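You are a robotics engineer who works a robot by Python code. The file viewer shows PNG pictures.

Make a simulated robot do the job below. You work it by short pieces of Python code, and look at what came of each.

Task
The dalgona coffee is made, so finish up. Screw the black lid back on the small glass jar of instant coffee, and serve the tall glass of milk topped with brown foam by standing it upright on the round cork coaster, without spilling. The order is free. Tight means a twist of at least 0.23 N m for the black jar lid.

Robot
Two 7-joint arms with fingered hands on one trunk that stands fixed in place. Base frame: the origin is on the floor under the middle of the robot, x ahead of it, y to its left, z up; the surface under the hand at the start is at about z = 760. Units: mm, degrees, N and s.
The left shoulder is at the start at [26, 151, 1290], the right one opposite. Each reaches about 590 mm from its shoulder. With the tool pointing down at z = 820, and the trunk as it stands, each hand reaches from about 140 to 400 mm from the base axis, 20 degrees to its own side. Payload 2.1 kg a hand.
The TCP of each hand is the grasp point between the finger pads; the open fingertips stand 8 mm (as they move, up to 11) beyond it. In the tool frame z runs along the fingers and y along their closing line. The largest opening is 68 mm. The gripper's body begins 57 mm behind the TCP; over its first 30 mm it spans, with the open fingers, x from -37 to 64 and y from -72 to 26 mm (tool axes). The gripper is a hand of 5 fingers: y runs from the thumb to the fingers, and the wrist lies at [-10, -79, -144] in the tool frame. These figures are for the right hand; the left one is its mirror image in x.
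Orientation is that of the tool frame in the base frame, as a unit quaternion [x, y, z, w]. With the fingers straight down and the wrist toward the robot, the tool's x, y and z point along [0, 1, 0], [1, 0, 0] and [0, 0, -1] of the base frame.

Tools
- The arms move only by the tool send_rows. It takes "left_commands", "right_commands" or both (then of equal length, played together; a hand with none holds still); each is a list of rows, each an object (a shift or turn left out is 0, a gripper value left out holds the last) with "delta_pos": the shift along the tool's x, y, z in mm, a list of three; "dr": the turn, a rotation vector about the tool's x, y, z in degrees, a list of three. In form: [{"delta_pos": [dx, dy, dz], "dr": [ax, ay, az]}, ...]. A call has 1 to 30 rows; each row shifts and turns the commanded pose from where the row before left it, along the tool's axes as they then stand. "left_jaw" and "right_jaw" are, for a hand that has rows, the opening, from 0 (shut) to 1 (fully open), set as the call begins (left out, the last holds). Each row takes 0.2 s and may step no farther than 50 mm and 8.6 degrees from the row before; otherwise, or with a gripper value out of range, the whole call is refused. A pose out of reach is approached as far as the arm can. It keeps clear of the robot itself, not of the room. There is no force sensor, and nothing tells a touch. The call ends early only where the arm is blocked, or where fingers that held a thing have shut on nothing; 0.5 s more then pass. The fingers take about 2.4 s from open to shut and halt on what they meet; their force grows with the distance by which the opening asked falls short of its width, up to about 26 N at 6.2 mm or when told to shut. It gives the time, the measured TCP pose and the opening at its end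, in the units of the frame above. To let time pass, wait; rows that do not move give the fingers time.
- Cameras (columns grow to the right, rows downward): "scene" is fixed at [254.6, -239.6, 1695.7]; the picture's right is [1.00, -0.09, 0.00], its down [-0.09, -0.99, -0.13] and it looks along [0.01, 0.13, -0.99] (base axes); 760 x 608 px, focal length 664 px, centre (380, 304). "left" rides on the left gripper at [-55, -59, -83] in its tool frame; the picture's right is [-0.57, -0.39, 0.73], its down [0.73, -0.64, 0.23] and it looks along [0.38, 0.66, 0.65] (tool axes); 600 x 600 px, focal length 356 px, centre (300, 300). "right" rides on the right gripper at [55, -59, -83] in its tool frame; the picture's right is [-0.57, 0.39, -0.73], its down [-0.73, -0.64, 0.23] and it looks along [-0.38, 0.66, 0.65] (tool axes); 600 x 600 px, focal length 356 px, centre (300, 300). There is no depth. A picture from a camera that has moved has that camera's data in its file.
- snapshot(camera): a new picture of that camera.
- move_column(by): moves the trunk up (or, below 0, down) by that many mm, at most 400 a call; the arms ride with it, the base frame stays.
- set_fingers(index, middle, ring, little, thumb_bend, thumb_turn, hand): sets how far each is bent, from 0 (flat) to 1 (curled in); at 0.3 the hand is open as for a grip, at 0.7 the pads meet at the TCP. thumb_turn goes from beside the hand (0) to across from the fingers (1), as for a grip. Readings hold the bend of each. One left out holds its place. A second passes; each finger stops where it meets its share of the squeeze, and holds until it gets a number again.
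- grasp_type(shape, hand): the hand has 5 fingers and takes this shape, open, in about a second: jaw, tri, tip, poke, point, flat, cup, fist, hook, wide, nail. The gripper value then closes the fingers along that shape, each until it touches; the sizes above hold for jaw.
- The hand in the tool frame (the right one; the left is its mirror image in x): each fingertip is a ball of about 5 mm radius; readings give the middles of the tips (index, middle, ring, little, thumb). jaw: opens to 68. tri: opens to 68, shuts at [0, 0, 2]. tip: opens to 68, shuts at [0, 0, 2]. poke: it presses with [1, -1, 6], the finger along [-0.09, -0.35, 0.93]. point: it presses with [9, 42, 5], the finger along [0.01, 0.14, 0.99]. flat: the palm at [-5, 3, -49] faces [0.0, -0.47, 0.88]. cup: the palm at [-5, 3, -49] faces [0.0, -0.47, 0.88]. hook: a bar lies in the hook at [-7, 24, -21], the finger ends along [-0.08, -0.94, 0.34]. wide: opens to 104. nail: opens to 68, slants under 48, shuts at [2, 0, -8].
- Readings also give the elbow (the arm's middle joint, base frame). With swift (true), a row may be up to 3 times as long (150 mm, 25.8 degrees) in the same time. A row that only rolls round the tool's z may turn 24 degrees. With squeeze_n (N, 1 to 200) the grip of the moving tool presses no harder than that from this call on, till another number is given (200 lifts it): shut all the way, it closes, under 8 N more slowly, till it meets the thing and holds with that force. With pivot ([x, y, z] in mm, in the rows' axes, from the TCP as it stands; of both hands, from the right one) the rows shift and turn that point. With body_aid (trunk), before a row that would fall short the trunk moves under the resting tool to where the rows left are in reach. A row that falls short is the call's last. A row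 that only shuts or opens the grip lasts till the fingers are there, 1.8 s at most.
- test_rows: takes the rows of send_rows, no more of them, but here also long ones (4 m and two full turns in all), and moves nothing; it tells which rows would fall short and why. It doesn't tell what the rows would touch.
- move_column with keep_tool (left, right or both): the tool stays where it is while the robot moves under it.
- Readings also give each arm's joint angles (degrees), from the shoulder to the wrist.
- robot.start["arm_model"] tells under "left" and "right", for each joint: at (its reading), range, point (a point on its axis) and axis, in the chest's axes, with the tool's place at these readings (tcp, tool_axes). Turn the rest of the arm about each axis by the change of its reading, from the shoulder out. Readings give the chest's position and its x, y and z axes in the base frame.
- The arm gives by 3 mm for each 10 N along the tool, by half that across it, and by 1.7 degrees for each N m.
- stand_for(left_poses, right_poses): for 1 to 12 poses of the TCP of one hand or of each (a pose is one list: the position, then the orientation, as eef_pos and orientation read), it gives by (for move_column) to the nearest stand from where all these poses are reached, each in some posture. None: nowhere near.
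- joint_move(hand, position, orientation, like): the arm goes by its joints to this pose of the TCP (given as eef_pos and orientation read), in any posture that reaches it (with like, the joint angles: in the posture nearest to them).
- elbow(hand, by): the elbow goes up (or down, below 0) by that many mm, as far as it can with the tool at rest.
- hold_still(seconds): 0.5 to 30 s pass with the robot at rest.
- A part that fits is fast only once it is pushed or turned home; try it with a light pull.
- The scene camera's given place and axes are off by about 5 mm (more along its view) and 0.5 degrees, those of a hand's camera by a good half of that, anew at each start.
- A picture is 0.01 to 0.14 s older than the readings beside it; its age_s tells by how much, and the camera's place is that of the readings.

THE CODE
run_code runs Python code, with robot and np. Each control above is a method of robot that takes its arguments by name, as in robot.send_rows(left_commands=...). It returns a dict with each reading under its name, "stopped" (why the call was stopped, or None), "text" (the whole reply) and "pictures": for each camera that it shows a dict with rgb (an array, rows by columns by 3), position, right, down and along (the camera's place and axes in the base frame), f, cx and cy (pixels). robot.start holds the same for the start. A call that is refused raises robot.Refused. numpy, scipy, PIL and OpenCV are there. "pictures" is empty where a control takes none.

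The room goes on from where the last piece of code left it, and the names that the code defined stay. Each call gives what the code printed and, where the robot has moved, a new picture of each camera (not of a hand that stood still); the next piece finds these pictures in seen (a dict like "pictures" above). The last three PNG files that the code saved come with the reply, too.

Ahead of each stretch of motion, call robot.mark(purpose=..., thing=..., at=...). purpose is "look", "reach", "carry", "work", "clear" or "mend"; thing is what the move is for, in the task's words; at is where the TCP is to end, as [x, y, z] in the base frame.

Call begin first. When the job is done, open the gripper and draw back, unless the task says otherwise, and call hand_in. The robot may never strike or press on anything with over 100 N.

Request:
begin()

```text
The code runs in /workdir/runs/start0.
clock: 0.0
left_eef_pos: [300.0, -27.6, 1059.8]
left_orientation: [0.707, 0.707, 0.0, -0.002]
left_gripper_width: 67.6
left_shape: jaw
left_bend: [0.3, 0.3, 0.3, 0.3, 0.3, 0.97]
left_fingertips: [[-3.7, 37.9, 2.5], [6.7, 38.9, 2.9], [17.8, 39.2, 0.2], [28.4, 36.5, -11.8], [0.3, -38.7, 0.3]]
left_joint angles: [41.5, 10.5, -65.5, 115.0, 7.3, -106.5, 67.8]
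left_elbow: [175.8, 168.3, 1129.6]
right_eef_pos: [205.5, -242.8, 1024.6]
right_orientation: [0.707, 0.707, -0.001, -0.001]
right_gripper_width: 67.8
right_shape: jaw
right_bend: [0.3, 0.3, 0.3, 0.3, 0.3, 0.97]
right_fingertips: [[4.1, 37.8, 2.2], [-7.3, 39.1, 2.5], [-17.2, 38.2, -0.7], [-28.1, 36.9, -11.8], [-0.6, -38.8, 1.3]]
right_joint angles: [-45.8, 42.0, 23.4, 142.0, 31.5, -60.8, 23.3]
right_elbow: [-72.2, -304.2, 1169.2]
trunk travel left (down, up): [-530.0, 374.0]
chest position: [8.0, -2.1, 1290.2]
chest axes: [[0.9996, -0.0002, -0.0281], [0.0002, 1.0, 0.0015], [0.0281, -0.0015, 0.9996]]
at 0 s; pictures: scene, right, left
```

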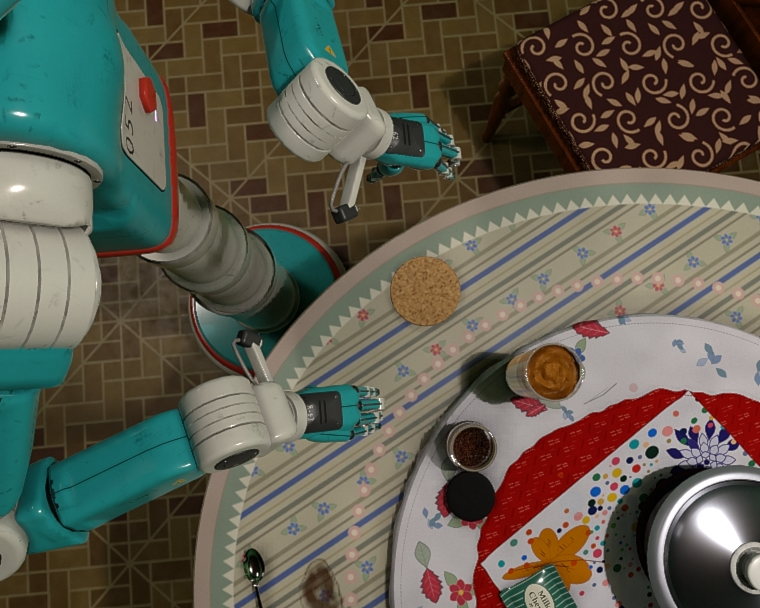

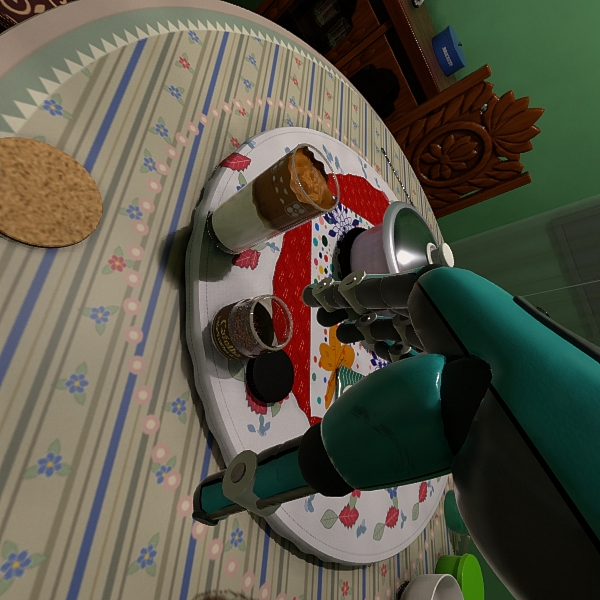

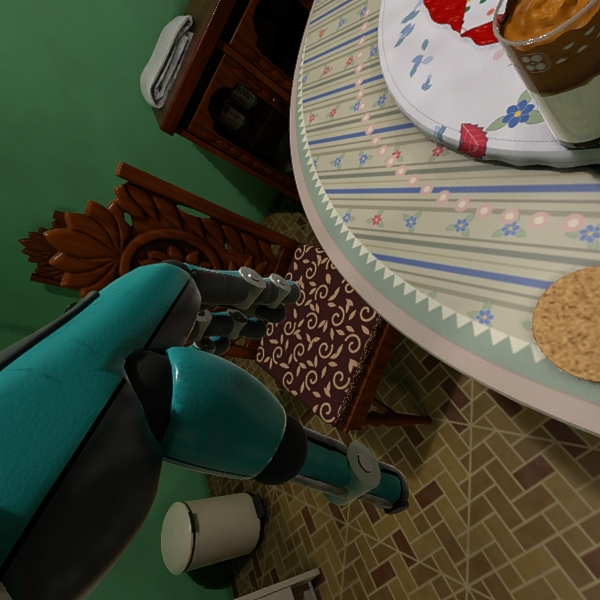

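```python
import numpy as np, json
from PIL import Image
st=robot.start
for k,v in st.items():
    if k not in('pictures','text'): print(k,v)
for c,p in st['pictures'].items():
    print(c,{k:v for k,v in p.items() if k!='rgb'})
    Image.fromarray(p['rgb']).save(f'{c}0.png')
def crop(p,box,s,name):
    im=Image.fromarray(p['rgb']).crop(box); im=im.resize((im.width*s,im.height*s),Image.BICUBIC); im.save(name)
P0=st['pictures']
crop(P0['scene'],(420,320,620,540),5,'a.png')
crop(P0['right'],(180,120,380,420),4,'b.png')
```

```text
stopped None
clock 0.0
left_eef_pos [300.0, -27.6, 1059.8]
left_orientation [0.707, 0.707, 0.0, -0.002]
left_gripper_width 67.6
left_shape jaw
left_bend [0.3, 0.3, 0.3, 0.3, 0.3, 0.97]
left_fingertips [[-3.7, 37.9, 2.5], [6.7, 38.9, 2.9], [17.8, 39.2, 0.2], [28.4, 36.5, -11.8], [0.3, -38.7, 0.3]]
left_joint angles [41.5, 10.5, -65.5, 115.0, 7.3, -106.5, 67.8]
left_elbow [175.8, 168.3, 1129.6]
right_eef_pos [205.5, -242.8, 1024.6]
right_orientation [0.707, 0.707, -0.001, -0.001]
right_gripper_width 67.8
right_shape jaw
right_bend [0.3, 0.3, 0.3, 0.3, 0.3, 0.97]
right_fingertips [[4.1, 37.8, 2.2], [-7.3, 39.1, 2.5], [-17.2, 38.2, -0.7], [-28.1, 36.9, -11.8], [-0.6, -38.8, 1.3]]
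right_joint angles [-45.8, 42.0, 23.4, 142.0, 31.5, -60.8, 23.3]
right_elbow [-72.2, -304.2, 1169.2]
trunk travel left (down, up) [-530.0, 374.0]
chest position [8.0, -2.1, 1290.2]
chest axes [[0.9996, -0.0002, -0.0281], [0.0002, 1.0, 0.0015], [0.0281, -0.0015, 0.9996]]
arm_model {'left': {'at': [41.46, 10.46, -65.49, 114.97, 7.29, -106.49, 67.83], 'range': [[-66.0, 170.0], [-23.0, 147.0], [-147.0, 147.0], [2.0, 144.0], [-164.0, 164.0], [-115.0, 115.0], [-172.0, 172.0]], 'point': [[17.3, 93.7, 0.0], [17.3, 152.8, -0.1], [60.0, 164.7, -48.3], [170.5, 169.5, -156.9], [196.7, 106.9, -143.2], [211.1, -14.7, -81.5], [245.5, -14.8, -124.5]], 'axis': [[0.0, -1.0, 0.0015], [0.748, 0.001, 0.6637], [-0.6527, -0.1804, 0.7358], [-0.6306, -0.4089, -0.6596], [-0.1051, 0.8871, -0.4494], [-0.7231, -0.3784, -0.5779], [-0.6248, 0.0015, 0.7808]], 'slides': [False, False, False, False, False, False, False], 'tcp': [294.5, -24.9, -223.0], 'tool_axes': [[0.0001, 1.0, -0.0019], [0.9996, 0.0, 0.0291], [0.0291, -0.0019, -0.9996]]}, 'right': {'at': [-45.77, 42.02, 23.4, 142.04, 31.48, -60.82, 23.32], 'range': [[-66.0, 170.0], [-23.0, 147.0], [-147.0, 147.0], [2.0, 144.0], [-164.0, 164.0], [-115.0, 115.0], [-172.0, 172.0]], 'point': [[17.3, -89.7, 0.3], [17.2, -148.9, 0.4], [-17.6, -192.8, -33.5], [-77.7, -302.7, -124.7], [-9.3, -296.8, -134.5], [118.2, -249.3, -118.1], [152.6, -249.4, -161.0]], 'axis': [[0.0, -1.0, 0.0015], [-0.699, 0.0011, 0.7151], [-0.5313, -0.6702, -0.5183], [0.1616, -0.6807, 0.7145], [0.9304, 0.3464, 0.1196], [0.3096, -0.9176, 0.2494], [0.6249, -0.0014, -0.7807]], 'slides': [False, False, False, False, False, False, False], 'tcp': [201.6, -239.6, -259.6], 'tool_axes': [[-0.0006, 1.0, -0.0022], [0.9996, 0.0006, 0.0292], [0.0292, -0.0022, -0.9996]]}}
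scene {'position': array([ 254.6, -239.6, 1695.7]), 'right': array([ 0.9956, -0.0939,  0.    ]), 'down': array([-0.0931, -0.9871, -0.1304]), 'along': array([ 0.0122,  0.1298, -0.9915]), 'f': 664.2, 'cx': 380.0, 'cy': 304.0, 'age_s': 0.088}
right {'position': array([ 145.6, -187.7, 1106.5]), 'right': array([ 0.3878, -0.5673,  0.7265]), 'down': array([-0.6404, -0.7327, -0.2304]), 'along': array([ 0.6629, -0.3758, -0.6475]), 'f': 355.8, 'cx': 300.0, 'cy': 300.0, 'age_s': 0.08}
left {'position': array([ 239.2,  -83.7, 1141.7]), 'right': array([-0.3893, -0.5654, -0.7271]), 'down': array([-0.641 ,  0.7332, -0.2269]), 'along': array([ 0.6614,  0.3778, -0.6478]), 'f': 355.8, 'cx': 300.0, 'cy': 300.0, 'age_s': 0.084}
at 0 s; pictures: left0.png, a.png, b.png
```

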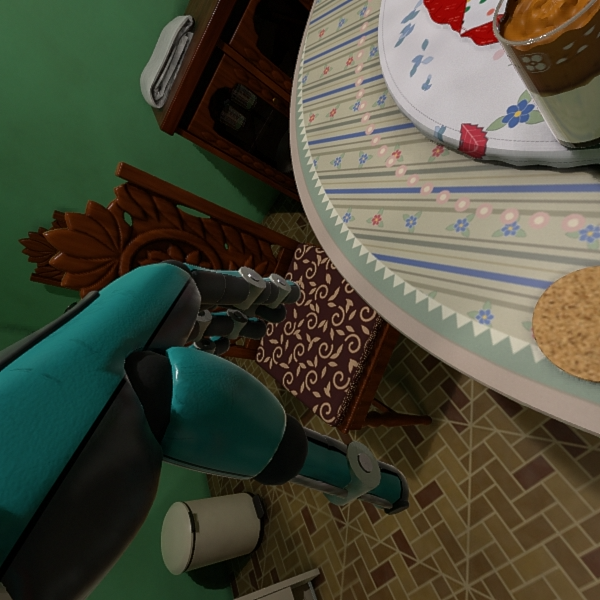

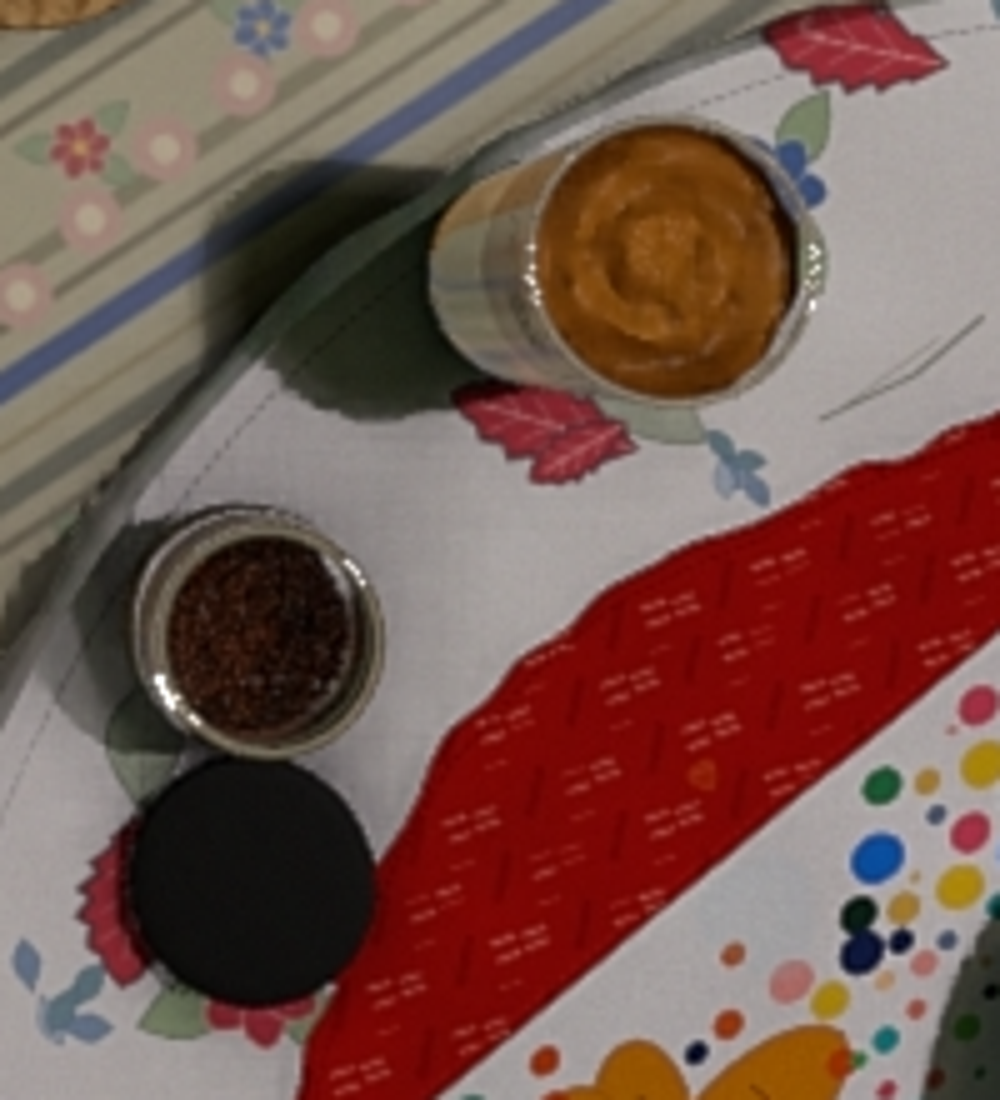

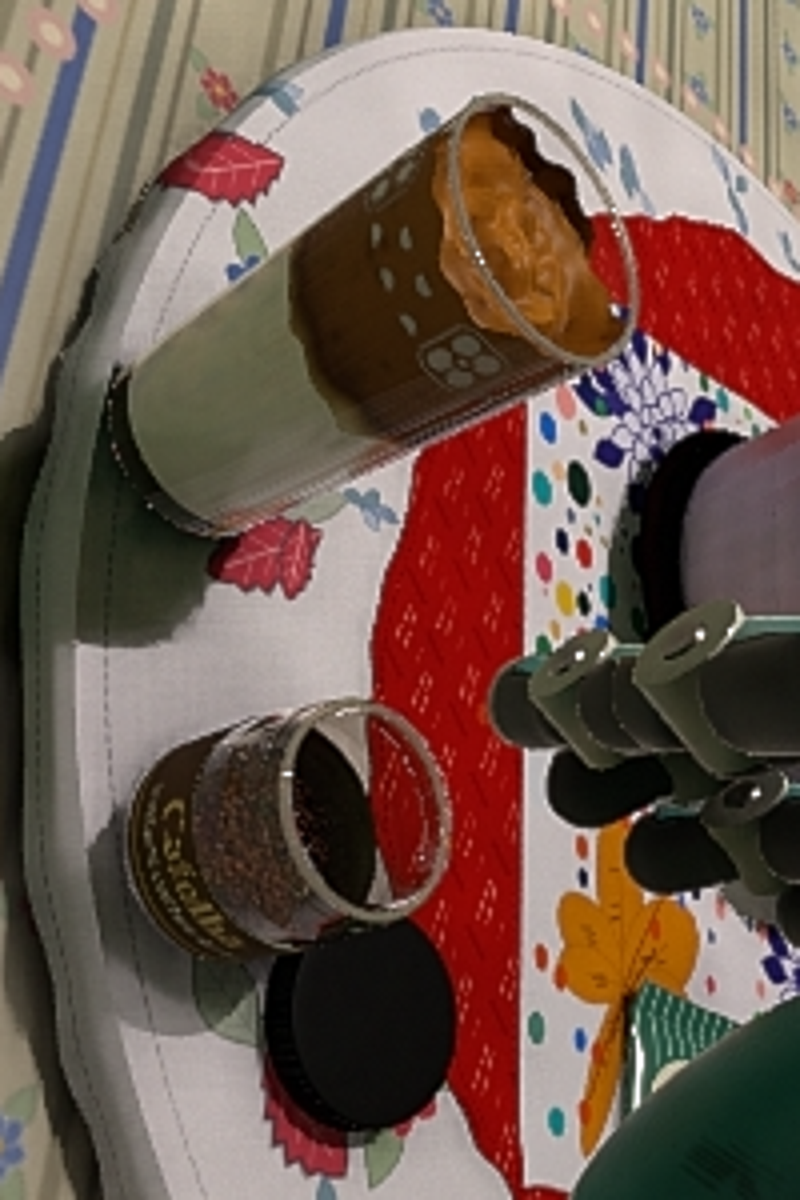

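```python
from scipy.spatial.transform import Rotation as Rot
from scipy.optimize import least_squares
import cv2
def ray(p,u,v):
    d=np.array(p['along'])+np.array(p['right'])*(u-p['cx'])/p['f']+np.array(p['down'])*(v-p['cy'])/p['f']
    return np.array(p['position'],float),d/np.linalg.norm(d)
def atz(p,u,v,z):
    o,d=ray(p,u,v); return o+d*(z-o[2])/d[2]
def proj(p,X):
    X=np.atleast_2d(X)-np.array(p['position'])
    z=X@np.array(p['along'])
    return np.stack([p['cx']+p['f']*(X@np.array(p['right']))/z,p['cy']+p['f']*(X@np.array(p['down']))/z],1)
def tri(*obs):
    A=np.zeros((3,3));b=np.zeros(3)
    rs=[ray(*o) for o in obs]
    for o,d in rs:
        M=np.eye(3)-np.outer(d,d);A+=M;b+=M@o
    X=np.linalg.solve(A,b)
    return X,[np.linalg.norm(np.cross(X-o,d)) for o,d in rs]
S,Rr,Ll=P0['scene'],P0['right'],P0['left']
print('glass top',tri((S,420+677/5,320+262/5),(Rr,180+540/4,120+230/4)))
print('jar top',tri((S,420+265/5,320+637/5),(Rr,180+366/4,120+810/4)))
print('lid top',tri((S,420+254/5,320+882/5),(Rr,180+372/4,120+1020/4)))
print('red flower',tri((S,436,349),(Rr,117,263)))
print('red leaf',tri((S,590,329),(Rr,236,162),(Ll,473,141)))
print('blue flower',tri((S,403,371),(Rr,100,316)))
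print('coaster',atz(S,425.5,290.5,765))
crop(S,(370,235,490,355),8,'a.png')
crop(Rr,(0,110,150,340),5,'b.png')
crop(Ll,(400,0,600,400),3,'c.png')
```

```text
glass top (array([ 459.57443859, -238.06605245,  919.09874422]), [np.float64(1.077025998155979), np.float64(1.0770259981558628)])
jar top (array([ 362.96188886, -322.69949295,  843.58500878]), [np.float64(2.92173893369026), np.float64(2.9217389336903374)])
lid top (array([ 359.18478451, -391.35073428,  788.12338278]), [np.float64(3.655085903693287), np.float64(3.6550859036931946)])
red flower (array([ 340.05957602, -188.84430574,  741.22437509]), [np.float64(1.7438541719905238), np.float64(1.7438541719905007)])
red leaf (array([ 556.55480794, -180.34448894,  767.47099023]), [np.float64(0.8323275622929728), np.float64(3.041840217422598), np.float64(3.240283877354091)])
blue flower (array([ 289.3284698 , -216.26320379,  740.17368245]), [np.float64(2.431817823762238), np.float64(2.4318178237622172)])
coaster [ 332.05498188 -104.60394204  765.        ]
at 0 s; pictures: a.png, b.png, c.png
```

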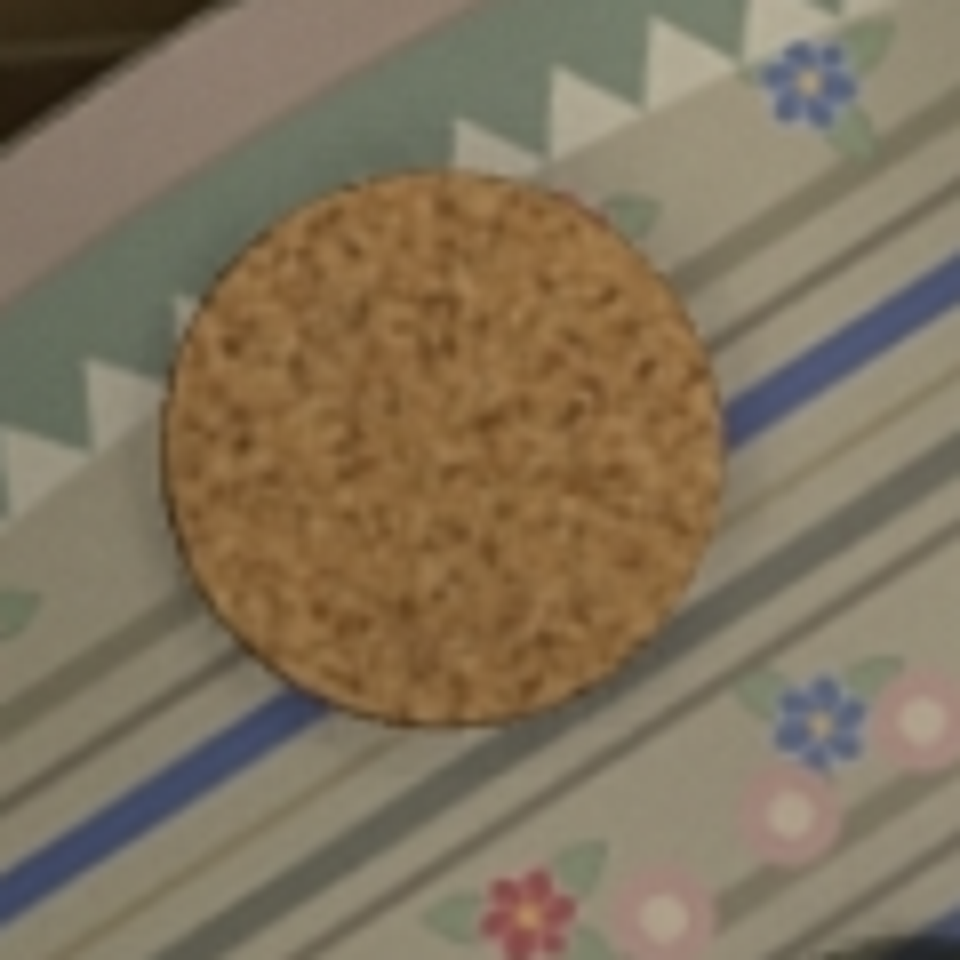

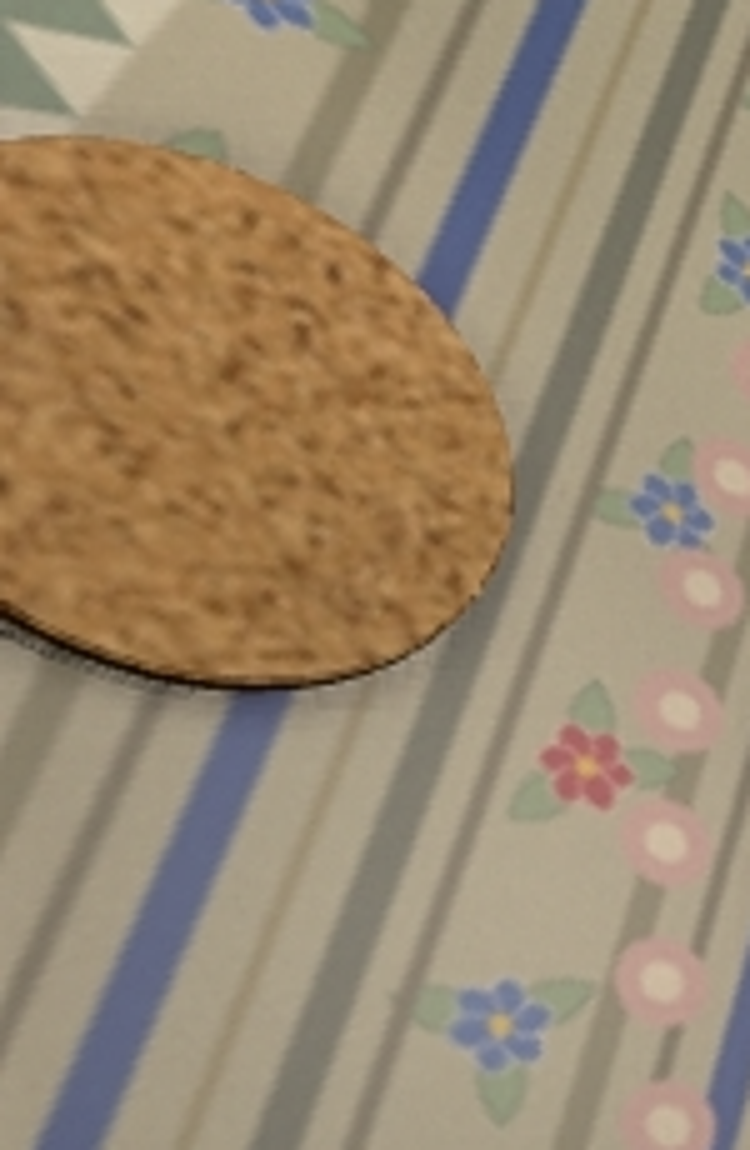

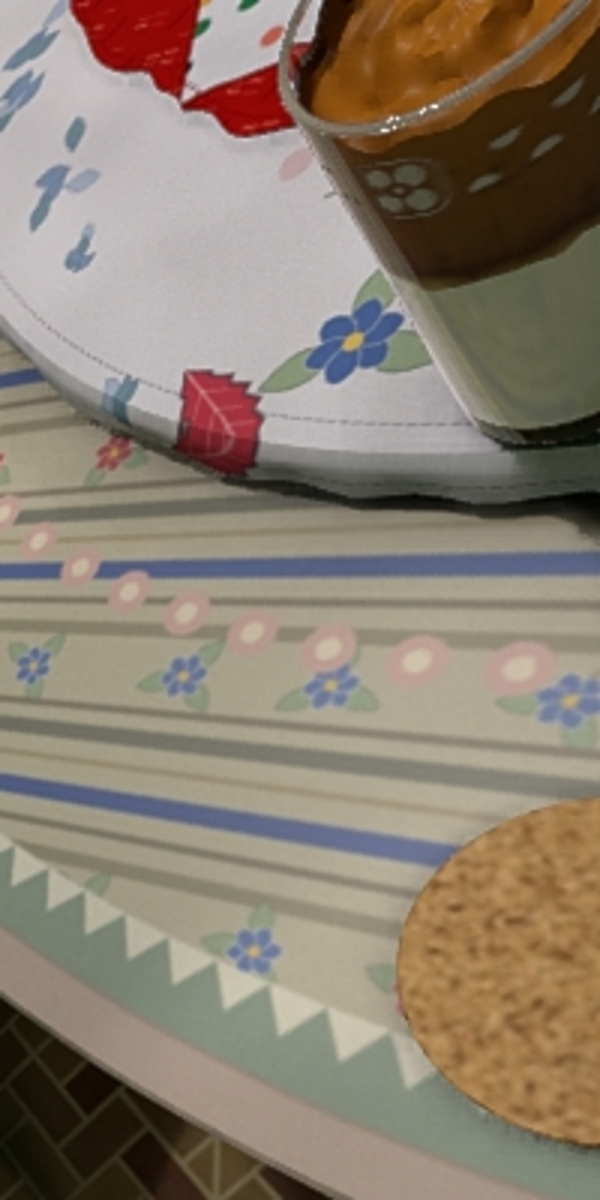

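```python
def rect(p,z,x0=150,x1=750,y0=-550,y1=100,s=1.5):
    xs=np.arange(x0,x1,1/s); ys=np.arange(y1,y0,-1/s)
    X,Y=np.meshgrid(xs,ys); P=np.stack([X.ravel(),Y.ravel(),np.full(X.size,z)],1)
    uv=proj(p,P).astype(np.float32)-0.5
    return cv2.remap(p['rgb'],uv[:,0].reshape(X.shape),uv[:,1].reshape(X.shape),cv2.INTER_CUBIC)
for n,p in zip('abc',(S,Rr,Ll)): Image.fromarray(rect(p,755)).save(n+'.png')
```

```text
at 0 s; pictures: a.png, b.png, c.png
```

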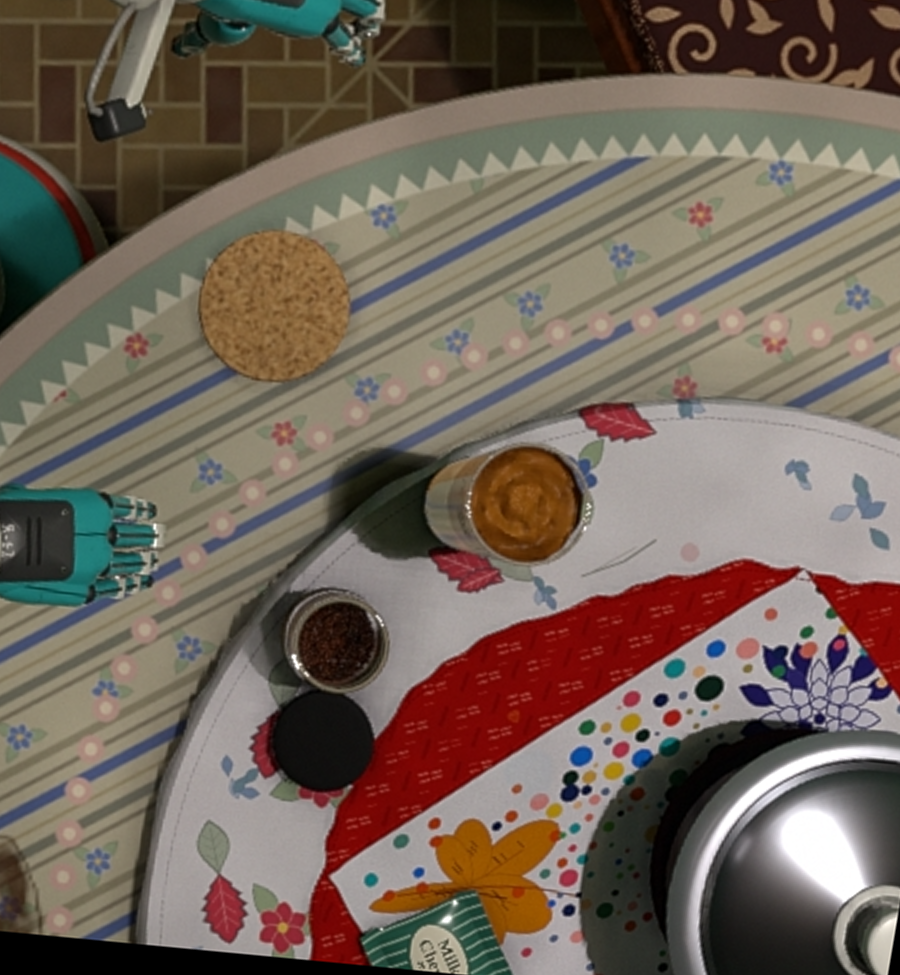

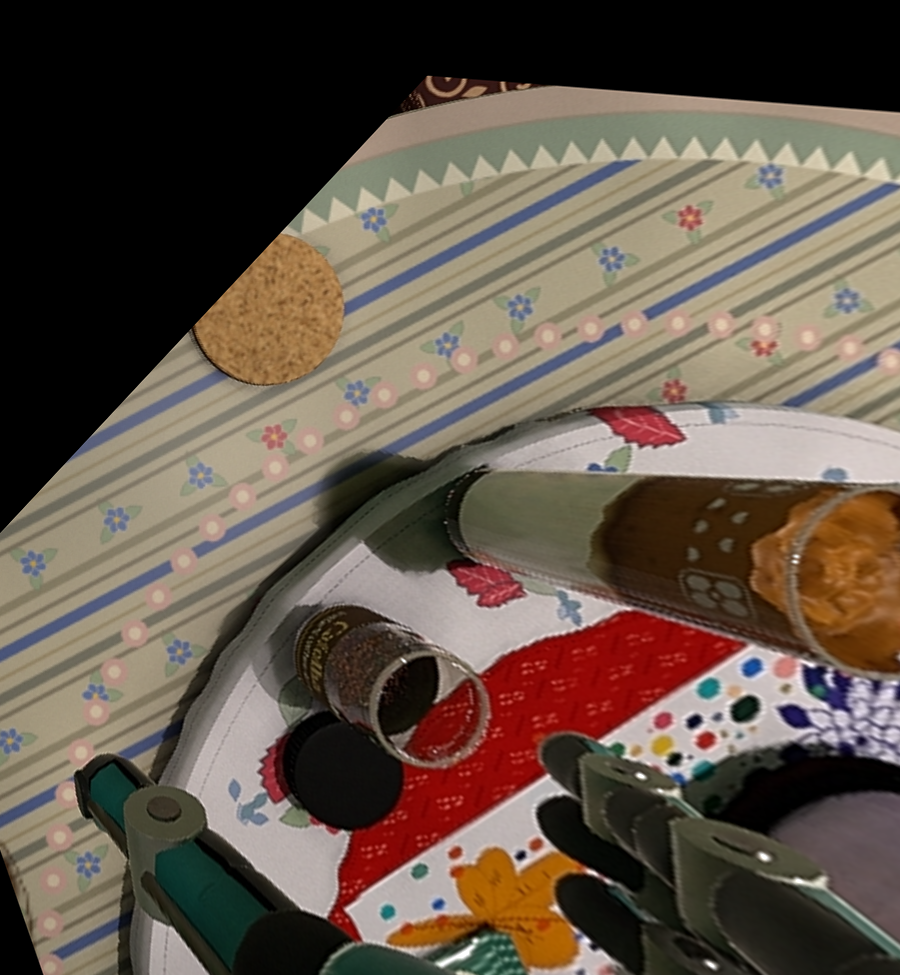

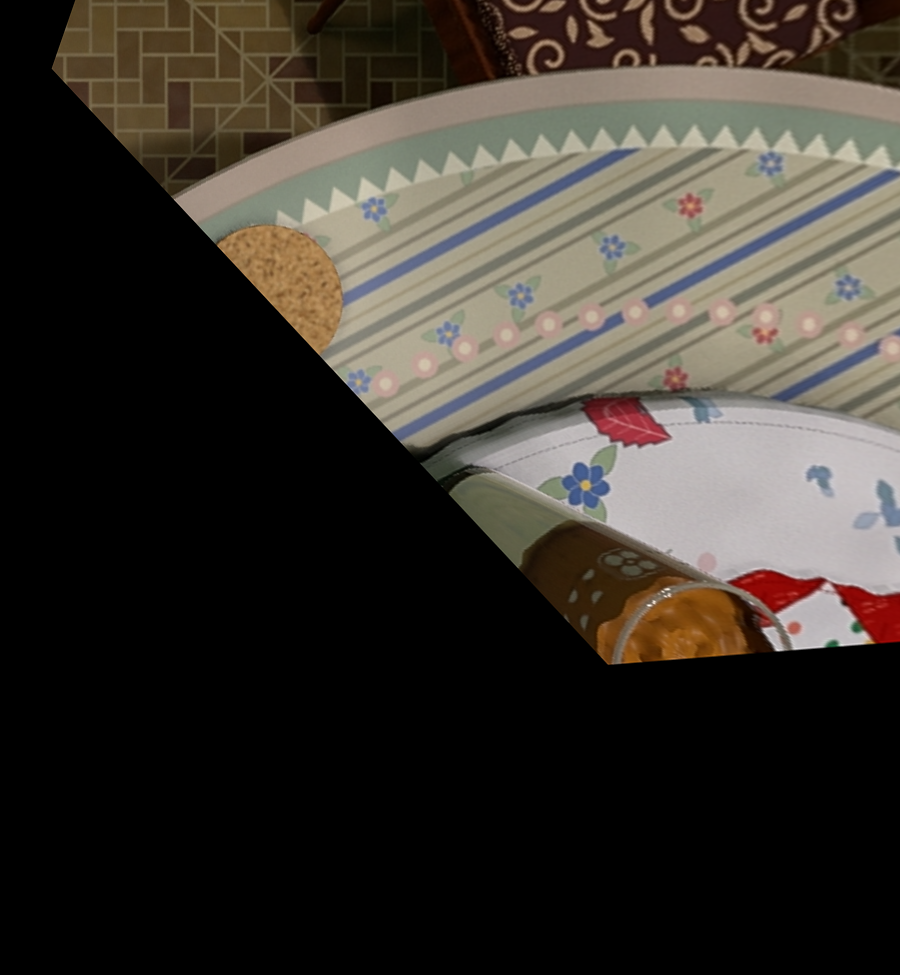

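```python
def corr(p,e):
    # e: 3 shift (camera axes, mm) + 3 rotvec (deg, camera axes)
    M=np.stack([p['right'],p['down'],p['along']],1).astype(float)
    U,_,Vt=np.linalg.svd(M); M=U@Vt
    M2=M@Rot.from_rotvec(np.radians(e[3:6])).as_matrix()
    q=dict(p); q['position']=np.array(p['position'],float)+M@e[:3]
    q['right'],q['down'],q['along']=M2.T
    return q
def patch(p,c,z,h,s=1.5):
    a=np.arange(-int(h*s),int(h*s)+1)/s
    X,Y=np.meshgrid(c[0]+a,c[1]-a); P=np.stack([X.ravel(),Y.ravel(),np.full(X.size,z)],1)
    dep=(P-p['position'])@p['along']
    if dep.min()<20: return None
    uv=proj(p,P).astype(np.float32)-0.5
    H,W=p['rgb'].shape[:2]
    if uv.min()<0 or uv[:,0].max()>W-1 or uv[:,1].max()>H-1: return None
    im=cv2.remap(p['rgb'],uv[:,0].reshape(X.shape),uv[:,1].reshape(X.shape),cv2.INTER_CUBIC).astype(np.float32)
    return cv2.GaussianBlur(im,(0,0),1.2)
def match(pa,pb,c,z,h=13,m=12,s=1.5):
    A=patch(pa,c,z,h,s);B=patch(pb,c,z,h+m,s)
    if A is None or B is None: return None
    r=cv2.matchTemplate(B,A,cv2.TM_CCOEFF_NORMED)
    j,i=np.unravel_index(r.argmax(),r.shape)
    if min(i,j)==0 or max(i,j)==r.shape[0]-1: return None
    dx=.5*(r[j,i-1]-r[j,i+1])/(r[j,i-1]-2*r[j,i]+r[j,i+1]);dy=.5*(r[j-1,i]-r[j+1,i])/(r[j-1,i]-2*r[j,i]+r[j+1,i])
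    k=(r.shape[0]-1)/2
    Q=np.array([c[0]+(i+dx-k)/s,c[1]-(j+dy-k)/s,z])
    return r.max(),proj(pb,Q)[0]
def r2w(u,v): return np.array([150+u/1.5,100-v/1.5,755.])
tabpx=[(384,216),(136,345),(210,471),(284,433),(367,389),(457,342),(529,303),(622,256),(700,214),(781,173),(857,297),(775,335),(189,648),(105,695),(19,737),(97,861),(252,492),(222,524),(145,630),(90,749),(78,790),(601,325),(688,320),(818,334),(320,438),(433,372)]
lazpx=[(543,593),(796,473),(860,505),(689,552),(803,577),(238,780),(402,842),(371,880),(585,728),(630,722),(582,757),(675,668),(709,687),(716,648),(282,927),(224,905),(213,845),(470,573),(338,876),(878,538),(625,425),(571,787),(540,803)]
feat=[(proj(S,r2w(*q))[0],0) for q in tabpx]+[(proj(S,r2w(*q))[0],1) for q in lazpx]
E={'scene':np.zeros(6),'left':np.zeros(6),'right':np.zeros(6)}; Z=[755.,778.]
OBS=[]
def addview(cam,p,thr=0.8,m=12,ft=None):
    pa=corr(S,E['scene']);pb=corr(p,E[cam]);n=0
    for i,(uv,k) in enumerate(feat):
        if ft is not None and k not in ft: continue
        c=atz(pa,*uv,Z[k]); r=match(pa,pb,c,Z[k],m=m)
        if r and r[0]>thr: OBS.append((cam,p,i,r[1]));n+=1
    return n
print(addview('right',Rr),addview('left',Ll))
def solve(extra=None):
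    global Z
    def unp(x): return {'scene':x[0:6],'left':x[6:12],'right':x[12:18]},x[18:20]
    def res(x):
        e,z=unp(x); pa=corr(S,e['scene']); out=[];cache={}
        for cam,p,i,uv in OBS:
            if id(p) not in cache: cache[id(p)]=corr(p,e[cam])
            k=feat[i][1]
            out+=list((atz(pa,*feat[i][0],z[k])-atz(cache[id(p)],*uv,z[k]))[:2]/0.4)
        out+=list(e['scene']/[3,3,6,.3,.3,.3])+list(e['left']/[2,2,3,.2,.2,.2])+list(e['right']/[2,2,3,.2,.2,.2])
        out.append((z[0]-760)/8)
        if extra: out+=list(extra(e,z))
        return np.array(out)
    x0=np.r_[E['scene'],E['left'],E['right'],Z]
    s=least_squares(res,x0,loss='soft_l1',f_scale=2)
    e,z=unp(s.x);E.update(e);Z=list(z)
    C=np.linalg.inv(s.jac.T@s.jac);sd=np.sqrt(np.diag(C))
    r=s.fun[:2*len(OBS)].reshape(-1,2)*.4
    np.set_printoptions(precision=2,suppress=True)
    print(E,Z,'sd',sd,'rms',np.sqrt((r**2).mean()),'max',np.abs(r).max())
    return r
r=solve()
for o,q in zip(OBS,r): print(o[0],o[2],q)
```

```text
33 17
{'scene': array([-3.6 ,  0.21, -0.9 ,  0.07, -0.15, -0.14]), 'left': array([ 0.64, -1.9 , -1.35,  0.1 ,  0.1 ,  0.11]), 'right': array([-0.74, -2.16, -0.09,  0.16, -0.2 ,  0.01])} [np.float64(754.3203380392181), np.float64(782.7659362889262)] sd [2.66 2.2  5.15 0.14 0.18 0.14 1.6  1.63 1.98 0.13 0.12 0.12 1.59 1.71
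 1.88 0.11 0.09 0.1  4.05 3.82] rms 0.2255185908098832 max 1.0995290436834466
right 0 [-0.3  -0.12]
right 2 [-0.04  0.2 ]
right 3 [-0.08  0.13]
right 4 [-0.09  0.1 ]
right 5 [-0.12  0.04]
right 6 [-0.11  0.01]
right 7 [-0.11 -0.11]
right 8 [-0.13 -0.18]
right 9 [-0.17 -0.19]
right 10 [ 0.43 -0.1 ]
right 11 [ 0.33 -0.03]
right 12 [ 0.2 -0.1]
right 13 [-0.05  0.06]
right 14 [-0.14  0.05]
right 15 [-0.   -0.42]
right 16 [-0.09  0.1 ]
right 17 [-0.29 -0.13]
right 18 [0.1  0.15]
right 21 [-0.08 -0.12]
right 22 [ 0.05 -0.23]
right 23 [ 0.42 -0.08]
right 24 [0.12 0.04]
right 25 [-0.1   0.07]
right 31 [ 0.38 -0.39]
right 32 [ 0.04 -0.01]
right 33 [-0.15  0.14]
right 35 [-0.23 -0.1 ]
right 37 [-0.4   0.29]
right 38 [-0.23  0.14]
right 39 [-0.16  0.58]
right 43 [0.57 0.06]
right 44 [0.12 0.03]
right 46 [0.64 0.24]
left 0 [ 0.02 -0.  ]
left 5 [-0.03  0.  ]
left 6 [0.04 0.  ]
left 7 [0.03 0.03]
left 8 [0.   0.05]
left 9 [-0.04  0.12]
left 10 [-0.12 -0.01]
left 11 [0.03 0.07]
left 21 [-0.21 -0.13]
left 22 [0.09 0.13]
left 23 [-0.18 -0.11]
left 25 [ 0.11 -0.01]
left 27 [ 0.2  -0.15]
left 28 [ 0.25 -0.12]
left 30 [-1.1   0.36]
left 45 [ 0.23 -0.16]
left 46 [ 0.27 -0.12]
at 0 s; pictures: none, as the robot has not moved
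```

```python
from PIL import ImageDraw
def C(cam,p): return corr(p,E[cam])
def circ(c,r,n=180):
    a=np.linspace(0,2*np.pi,n); return np.array(c)+r*np.stack([np.cos(a),np.sin(a),0*a],1)
def show(p,box,s,name,curves=(),gam=1.0,pts=()):
    a=(255*(p['rgb']/255.)**gam).astype(np.uint8)
    im=Image.fromarray(a).crop(box); im=im.resize((im.width*s,im.height*s),Image.BICUBIC)
    d=ImageDraw.Draw(im)
    for k,c in enumerate(curves):
        uv=(proj(p,c)-box[:2])*s
        for q in uv[::2]: d.ellipse([q[0]-1,q[1]-1,q[0]+1,q[1]+1],fill=['lime','cyan','yellow','magenta'][k%4])
    for c in pts:
        q=((proj(p,c)-box[:2])*s)[0]; d.line([q[0]-6,q[1],q[0]+6,q[1]],fill='red');d.line([q[0],q[1]-6,q[0],q[1]+6],fill='red')
    im.save(name)
def fitc(obs,x0,zfix=None):
    def res(x):
        z=x[2] if zfix is None else zfix; o=[]
        for p,pts in obs:
            cv=proj(p,circ([x[0],x[1],z],x[3],1500))
            for uv in pts:
                dd=np.linalg.norm(cv-uv,axis=1);k=dd.argmin();k=min(k,len(cv)-2);t=cv[k+1]-cv[k];t/=np.linalg.norm(t);w=uv-cv[k]
                o.append(t[0]*w[1]-t[1]*w[0])
        if zfix is not None:o.append(x[2]-zfix)
        return o
    s=least_squares(res,x0,diff_step=1e-4);return s.x,np.std(s.fun)
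def px(l,x0,y0,s): return [np.array([x0+a/s,y0+b/s]) for a,b in l]
Sc,Rc,Lc=C('scene',S),C('right',Rr),C('left',Ll)
gl=fitc([(Sc,px([(526,265),(675,115),(826,262),(680,409),(572,157),(780,367),(570,368),(782,158)],420,320,5)),
 (Rc,px([(495,93),(446,160),(470,260),(520,332),(590,367),(638,290),(610,195),(555,122)],180,120,4)),
 (Lc,px([(279,70),(300,122),(350,137),(430,120),(520,72),(590,8),(296,5)],400,0,3))],[460,-238,919,35]);print('glass rim',gl)
jr=fitc([(Rc,px([(280,790),(350,698),(452,830),(385,922),(305,880),(425,742),(298,725),(435,890)],180,120,4)),(Sc,px([(385,635),(265,757),(147,640),(265,517),(348,720),(348,552)],420,320,5))],[360,-322,845,30]);print('jar rim',jr)
ld=fitc([(Rc,px([(455,1025),(375,1126),(293,1010),(430,940),(430,1100),(315,1090),(308,955)],180,120,4)),(Sc,px([(376,885),(255,1006),(132,882),(340,797),(340,968),(167,967),(168,795)],420,320,5))],[360,-390,800,33]);print('lid',ld)
co=fitc([(Sc,px([(165,450),(445,171),(724,450),(445,726),(247,252),(640,253),(640,645),(247,645)],370,235,8)),(Rc,px([(60,135),(300,200),(460,350),(514,500),(440,635),(260,683),(100,650),(0,598)],0,110,5)),(Lc,px([(398,970),(450,855),(590,798),(450,1095),(590,1143)],400,0,3))],[330,-104,760,50]);print('coaster',co)
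gb=fitc([(Rc,px([(108,410),(122,470),(160,520),(205,537),(115,372)],180,120,4)),(Lc,px([(475,425),(510,443),(560,445),(598,437)],400,0,3)),(Sc,px([(430,270),(445,215),(445,330)],420,320,5))],[460,-238,783,30],zfix=Z[1]);print('glass base',gb)
jb=fitc([(Rc,px([(126,840),(135,790),(160,755),(140,905),(180,945),(225,960)],180,120,4))],[360,-322,783,30],zfix=Z[1]+2);print('jar base',jb)
cs=[circ(x[0][:3],x[0][3]) for x in (gl,jr,ld,co,gb,jb)]+[circ([*ld[0][:2],Z[1]],ld[0][3])]
show(Sc,(430,405,515,530),9,'a.png',cs,.7)
show(Rc,(195,280,310,415),8,'b.png',cs,.6)
show(Rc,(195,280,310,415),8,'c.png',(),.6)
```

```text
glass rim (array([ 452.01, -235.43,  924.79,   34.54]), np.float64(0.7648117685523177))
jar rim (array([ 358.48, -318.5 ,  849.88,   29.08]), np.float64(0.4918243644884744))
lid (array([ 355.42, -385.82,  796.04,   31.68]), np.float64(0.34424238477869334))
coaster (array([ 327.01, -102.26,  758.25,   50.16]), np.float64(0.8403889033589963))
glass base (array([ 451.32, -234.65,  782.77,   29.35]), np.float64(0.4140383597599947))
jar base (array([ 361.16, -319.75,  784.77,   31.37]), np.float64(0.2546357348232555))
at 0 s; pictures: a.png, b.png, c.png
```

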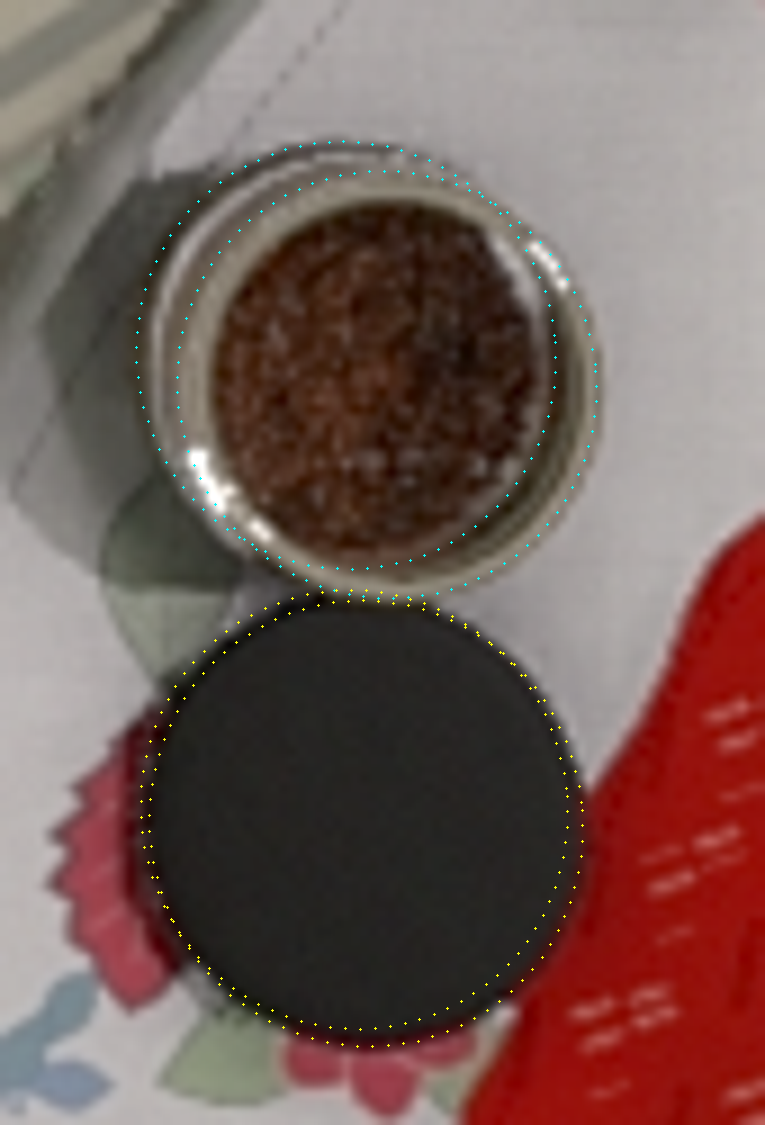

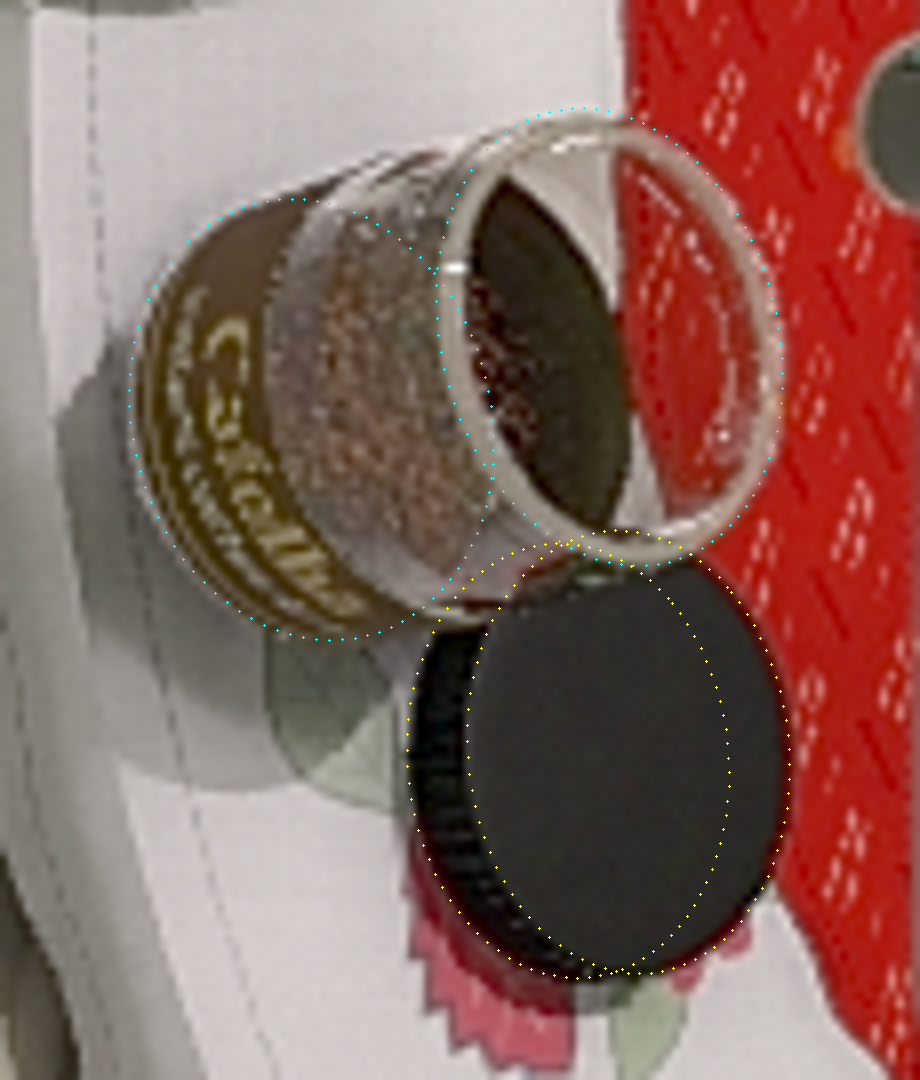

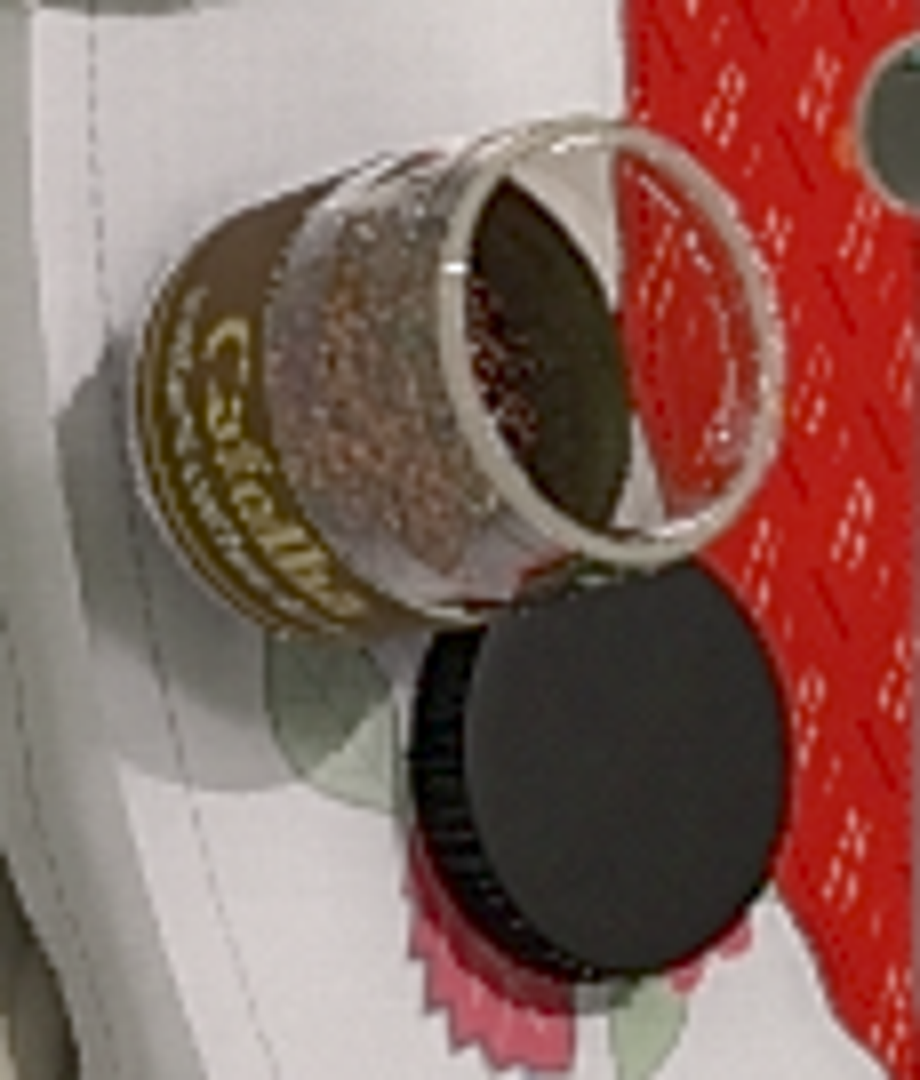

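```python
AM=st['arm_model']; CH0=np.array(st['chest position']); CA=np.array(st['chest axes']).T
def fk(h,q,dz=0,allp=False):
    m=AM[h];R=np.eye(3);t=np.zeros(3);pts=[]
    for i in range(7):
        a=np.array(m['axis'][i]);a=a/np.linalg.norm(a);p=np.array(m['point'][i])
        pts.append(R@p+t)
        Ri=cv2.Rodrigues(a*np.radians(q[i]-m['at'][i]))[0]
        t=R@(p-Ri@p)+t;R=R@Ri
    o=CH0+[0,0,dz]
    P=CA@(R@np.array(m['tcp'])+t)+o;M=CA@R@np.array(m['tool_axes']).T
    return (P,M,np.array(pts)@CA.T+o) if allp else (P,M)
def ik(h,P,M,dz,q0=None,w=0.01):
    rg=np.array(AM[h]['range']);q0=np.array(AM[h]['at'] if q0 is None else q0,float);q0=np.clip(q0,rg[:,0]+2.1,rg[:,1]-2.1)
    def res(q):
        p,m=fk(h,q,dz);return np.r_[p-P,150*cv2.Rodrigues(M.T@m)[0].ravel(),w*(q-q0)]
    s=least_squares(res,q0,bounds=(rg[:,0]+2,rg[:,1]-2),max_nfev=60)
    return s.x,np.linalg.norm(s.fun[:6])
def Rz(a): return Rot.from_euler('z',a,degrees=True).as_matrix()
DOWN=np.array([[0,1,0],[1,0,0],[0,0,-1.]]).T
def down(yaw): return Rz(yaw)@DOWN     # yaw = azimuth of tool y
def side(h,az,pitch=0):
    z=np.array([np.cos(np.radians(pitch)),0,-np.sin(np.radians(pitch))]);y=np.array([0,-1. if h=='right' else 1.,0])
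    return Rz(az)@np.stack([np.cross(y,z),y,z],1)
def pose(P,M): return [float(v) for v in P]+[float(v) for v in Rot.from_matrix(M).as_quat()]
for az in(-70,-90,-110):
    r=robot.stand_for(left_poses=[pose([359,-319,818],side('left',az,10))]);print(az,r['text'])
for J in([250,-190],[270,-215],[285,-230]):
  for az in(-70,-90,-105):
    r=robot.stand_for(left_poses=[pose([*J,790],side('left',az,10))]);print(J,az,r['text'][:100])
    for dz in(-200,-250,-300):
        q,e=ik('left',np.array([*J,790]),side('left',az,10),dz,[50,-10,-60,60,0,0,0]);print('   ',dz,q.round(),round(e,1))
# table and turntable edges
def fit2(P):
    A=np.c_[2*P[:,:2],np.ones(len(P))];s=np.linalg.lstsq(A,(P[:,:2]**2).sum(1),rcond=None)[0];return s[:2],np.sqrt(s[2]+s[0]**2+s[1]**2)
print(fit2(np.array([atz(Sc,u,v,Z[0]) for u,v in[(194,590),(208,485),(290,328),(345,272),(450,206),(560,174),(650,168),(750,178)]])))
print(fit2(np.array([atz(Sc,u,v,Z[1]) for u,v in[(393,590),(404,505),(450,412),(500,362),(575,327),(660,315),(750,332)]])))
```

```text
-70 by: None
-90 by: None
-110 by: None
[250, -190] -70 by: -400.0
    -200 [ -9. -20. -41.  65.  35.  18.  30.] 0.0
    -250 [-16. -21. -42.  84.  82.   9. -25.] 0.1
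    -300 [-18. -21. -47.  98. -51. -18. 106.] 0.0
[250, -190] -90 by: -300.0
    -200 [  9.  -5. -58.  69.  42.   7.  47.] 0.0
    -250 [ -3. -10. -44.  87.  34. -12.  39.] 0.0
    -300 [ -8. -16. -40. 101.  22. -27.  43.] 0.0
[250, -190] -105 by: -300.0
    -200 [ 31.   2. -85.  63.  42.  14.  75.] 0.0
    -250 [ 23.   4. -67.  82.  57.  -6.  47.] 0.0
    -300 [ 12.  -2. -50.  96.  44. -28.  48.] 0.0
[270, -215] -70 by: None
    -200 [  8. -21. -56.  49.  65.  30.  20.] 0.0
    -250 [ -2. -21. -50.  72.  87.  20. -18.] 0.0
    -300 [ -4. -21. -52.  87. -62. -26. 128.] 0.0
[270, -215] -90 by: -400.0
    -200 [ 17. -12. -61.  54.  40.  12.  54.] 0.0
    -250 [  4. -15. -44.  76.  36.  -9.  38.] 0.0
    -300 [ -2. -21. -40.  90.  21. -24.  45.] 0.0
[270, -215] -105 by: -300.0
    -200 [ 36.  -9. -87.  45.  34.  20.  88.] 0.0
    -250 [ 33.  -1. -76.  70.  56.   1.  59.] 0.0
    -300 [ 18.  -8. -50.  85.  48. -25.  44.] 0.0
[285, -230] -70 by: None
    -200 [ 27. -21. -90.  41. 105.  44.  21.] 5.1
    -250 [ 10. -21. -58.  63.  94.  28. -10.] 0.0
    -300 [  7. -21. -57.  79. -63. -31. 140.] 0.0
[285, -230] -90 by: -300.0
    -200 [ 23. -18. -63.  40.  35.  17.  63.] 0.0
    -250 [ 11. -18. -45.  66.  39.  -6.  39.] 0.0
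    -300 [  7. -21. -43.  82.  16. -20.  57.] 0.0
[285, -230] -105 by: -400.0
    -200 [ 39. -21. -88.  22.  24.  29. 103.] 0.6
    -250 [ 40.  -7. -83.  59.  51.   7.  73.] 0.0
    -300 [ 24. -11. -52.  76.  53. -21.  43.] 0.0
(array([ 588.67, -566.41]), np.float64(625.174399398261))
(array([ 599.75, -524.07]), np.float64(358.63032612586363))
at 0 s; pictures: scene
```

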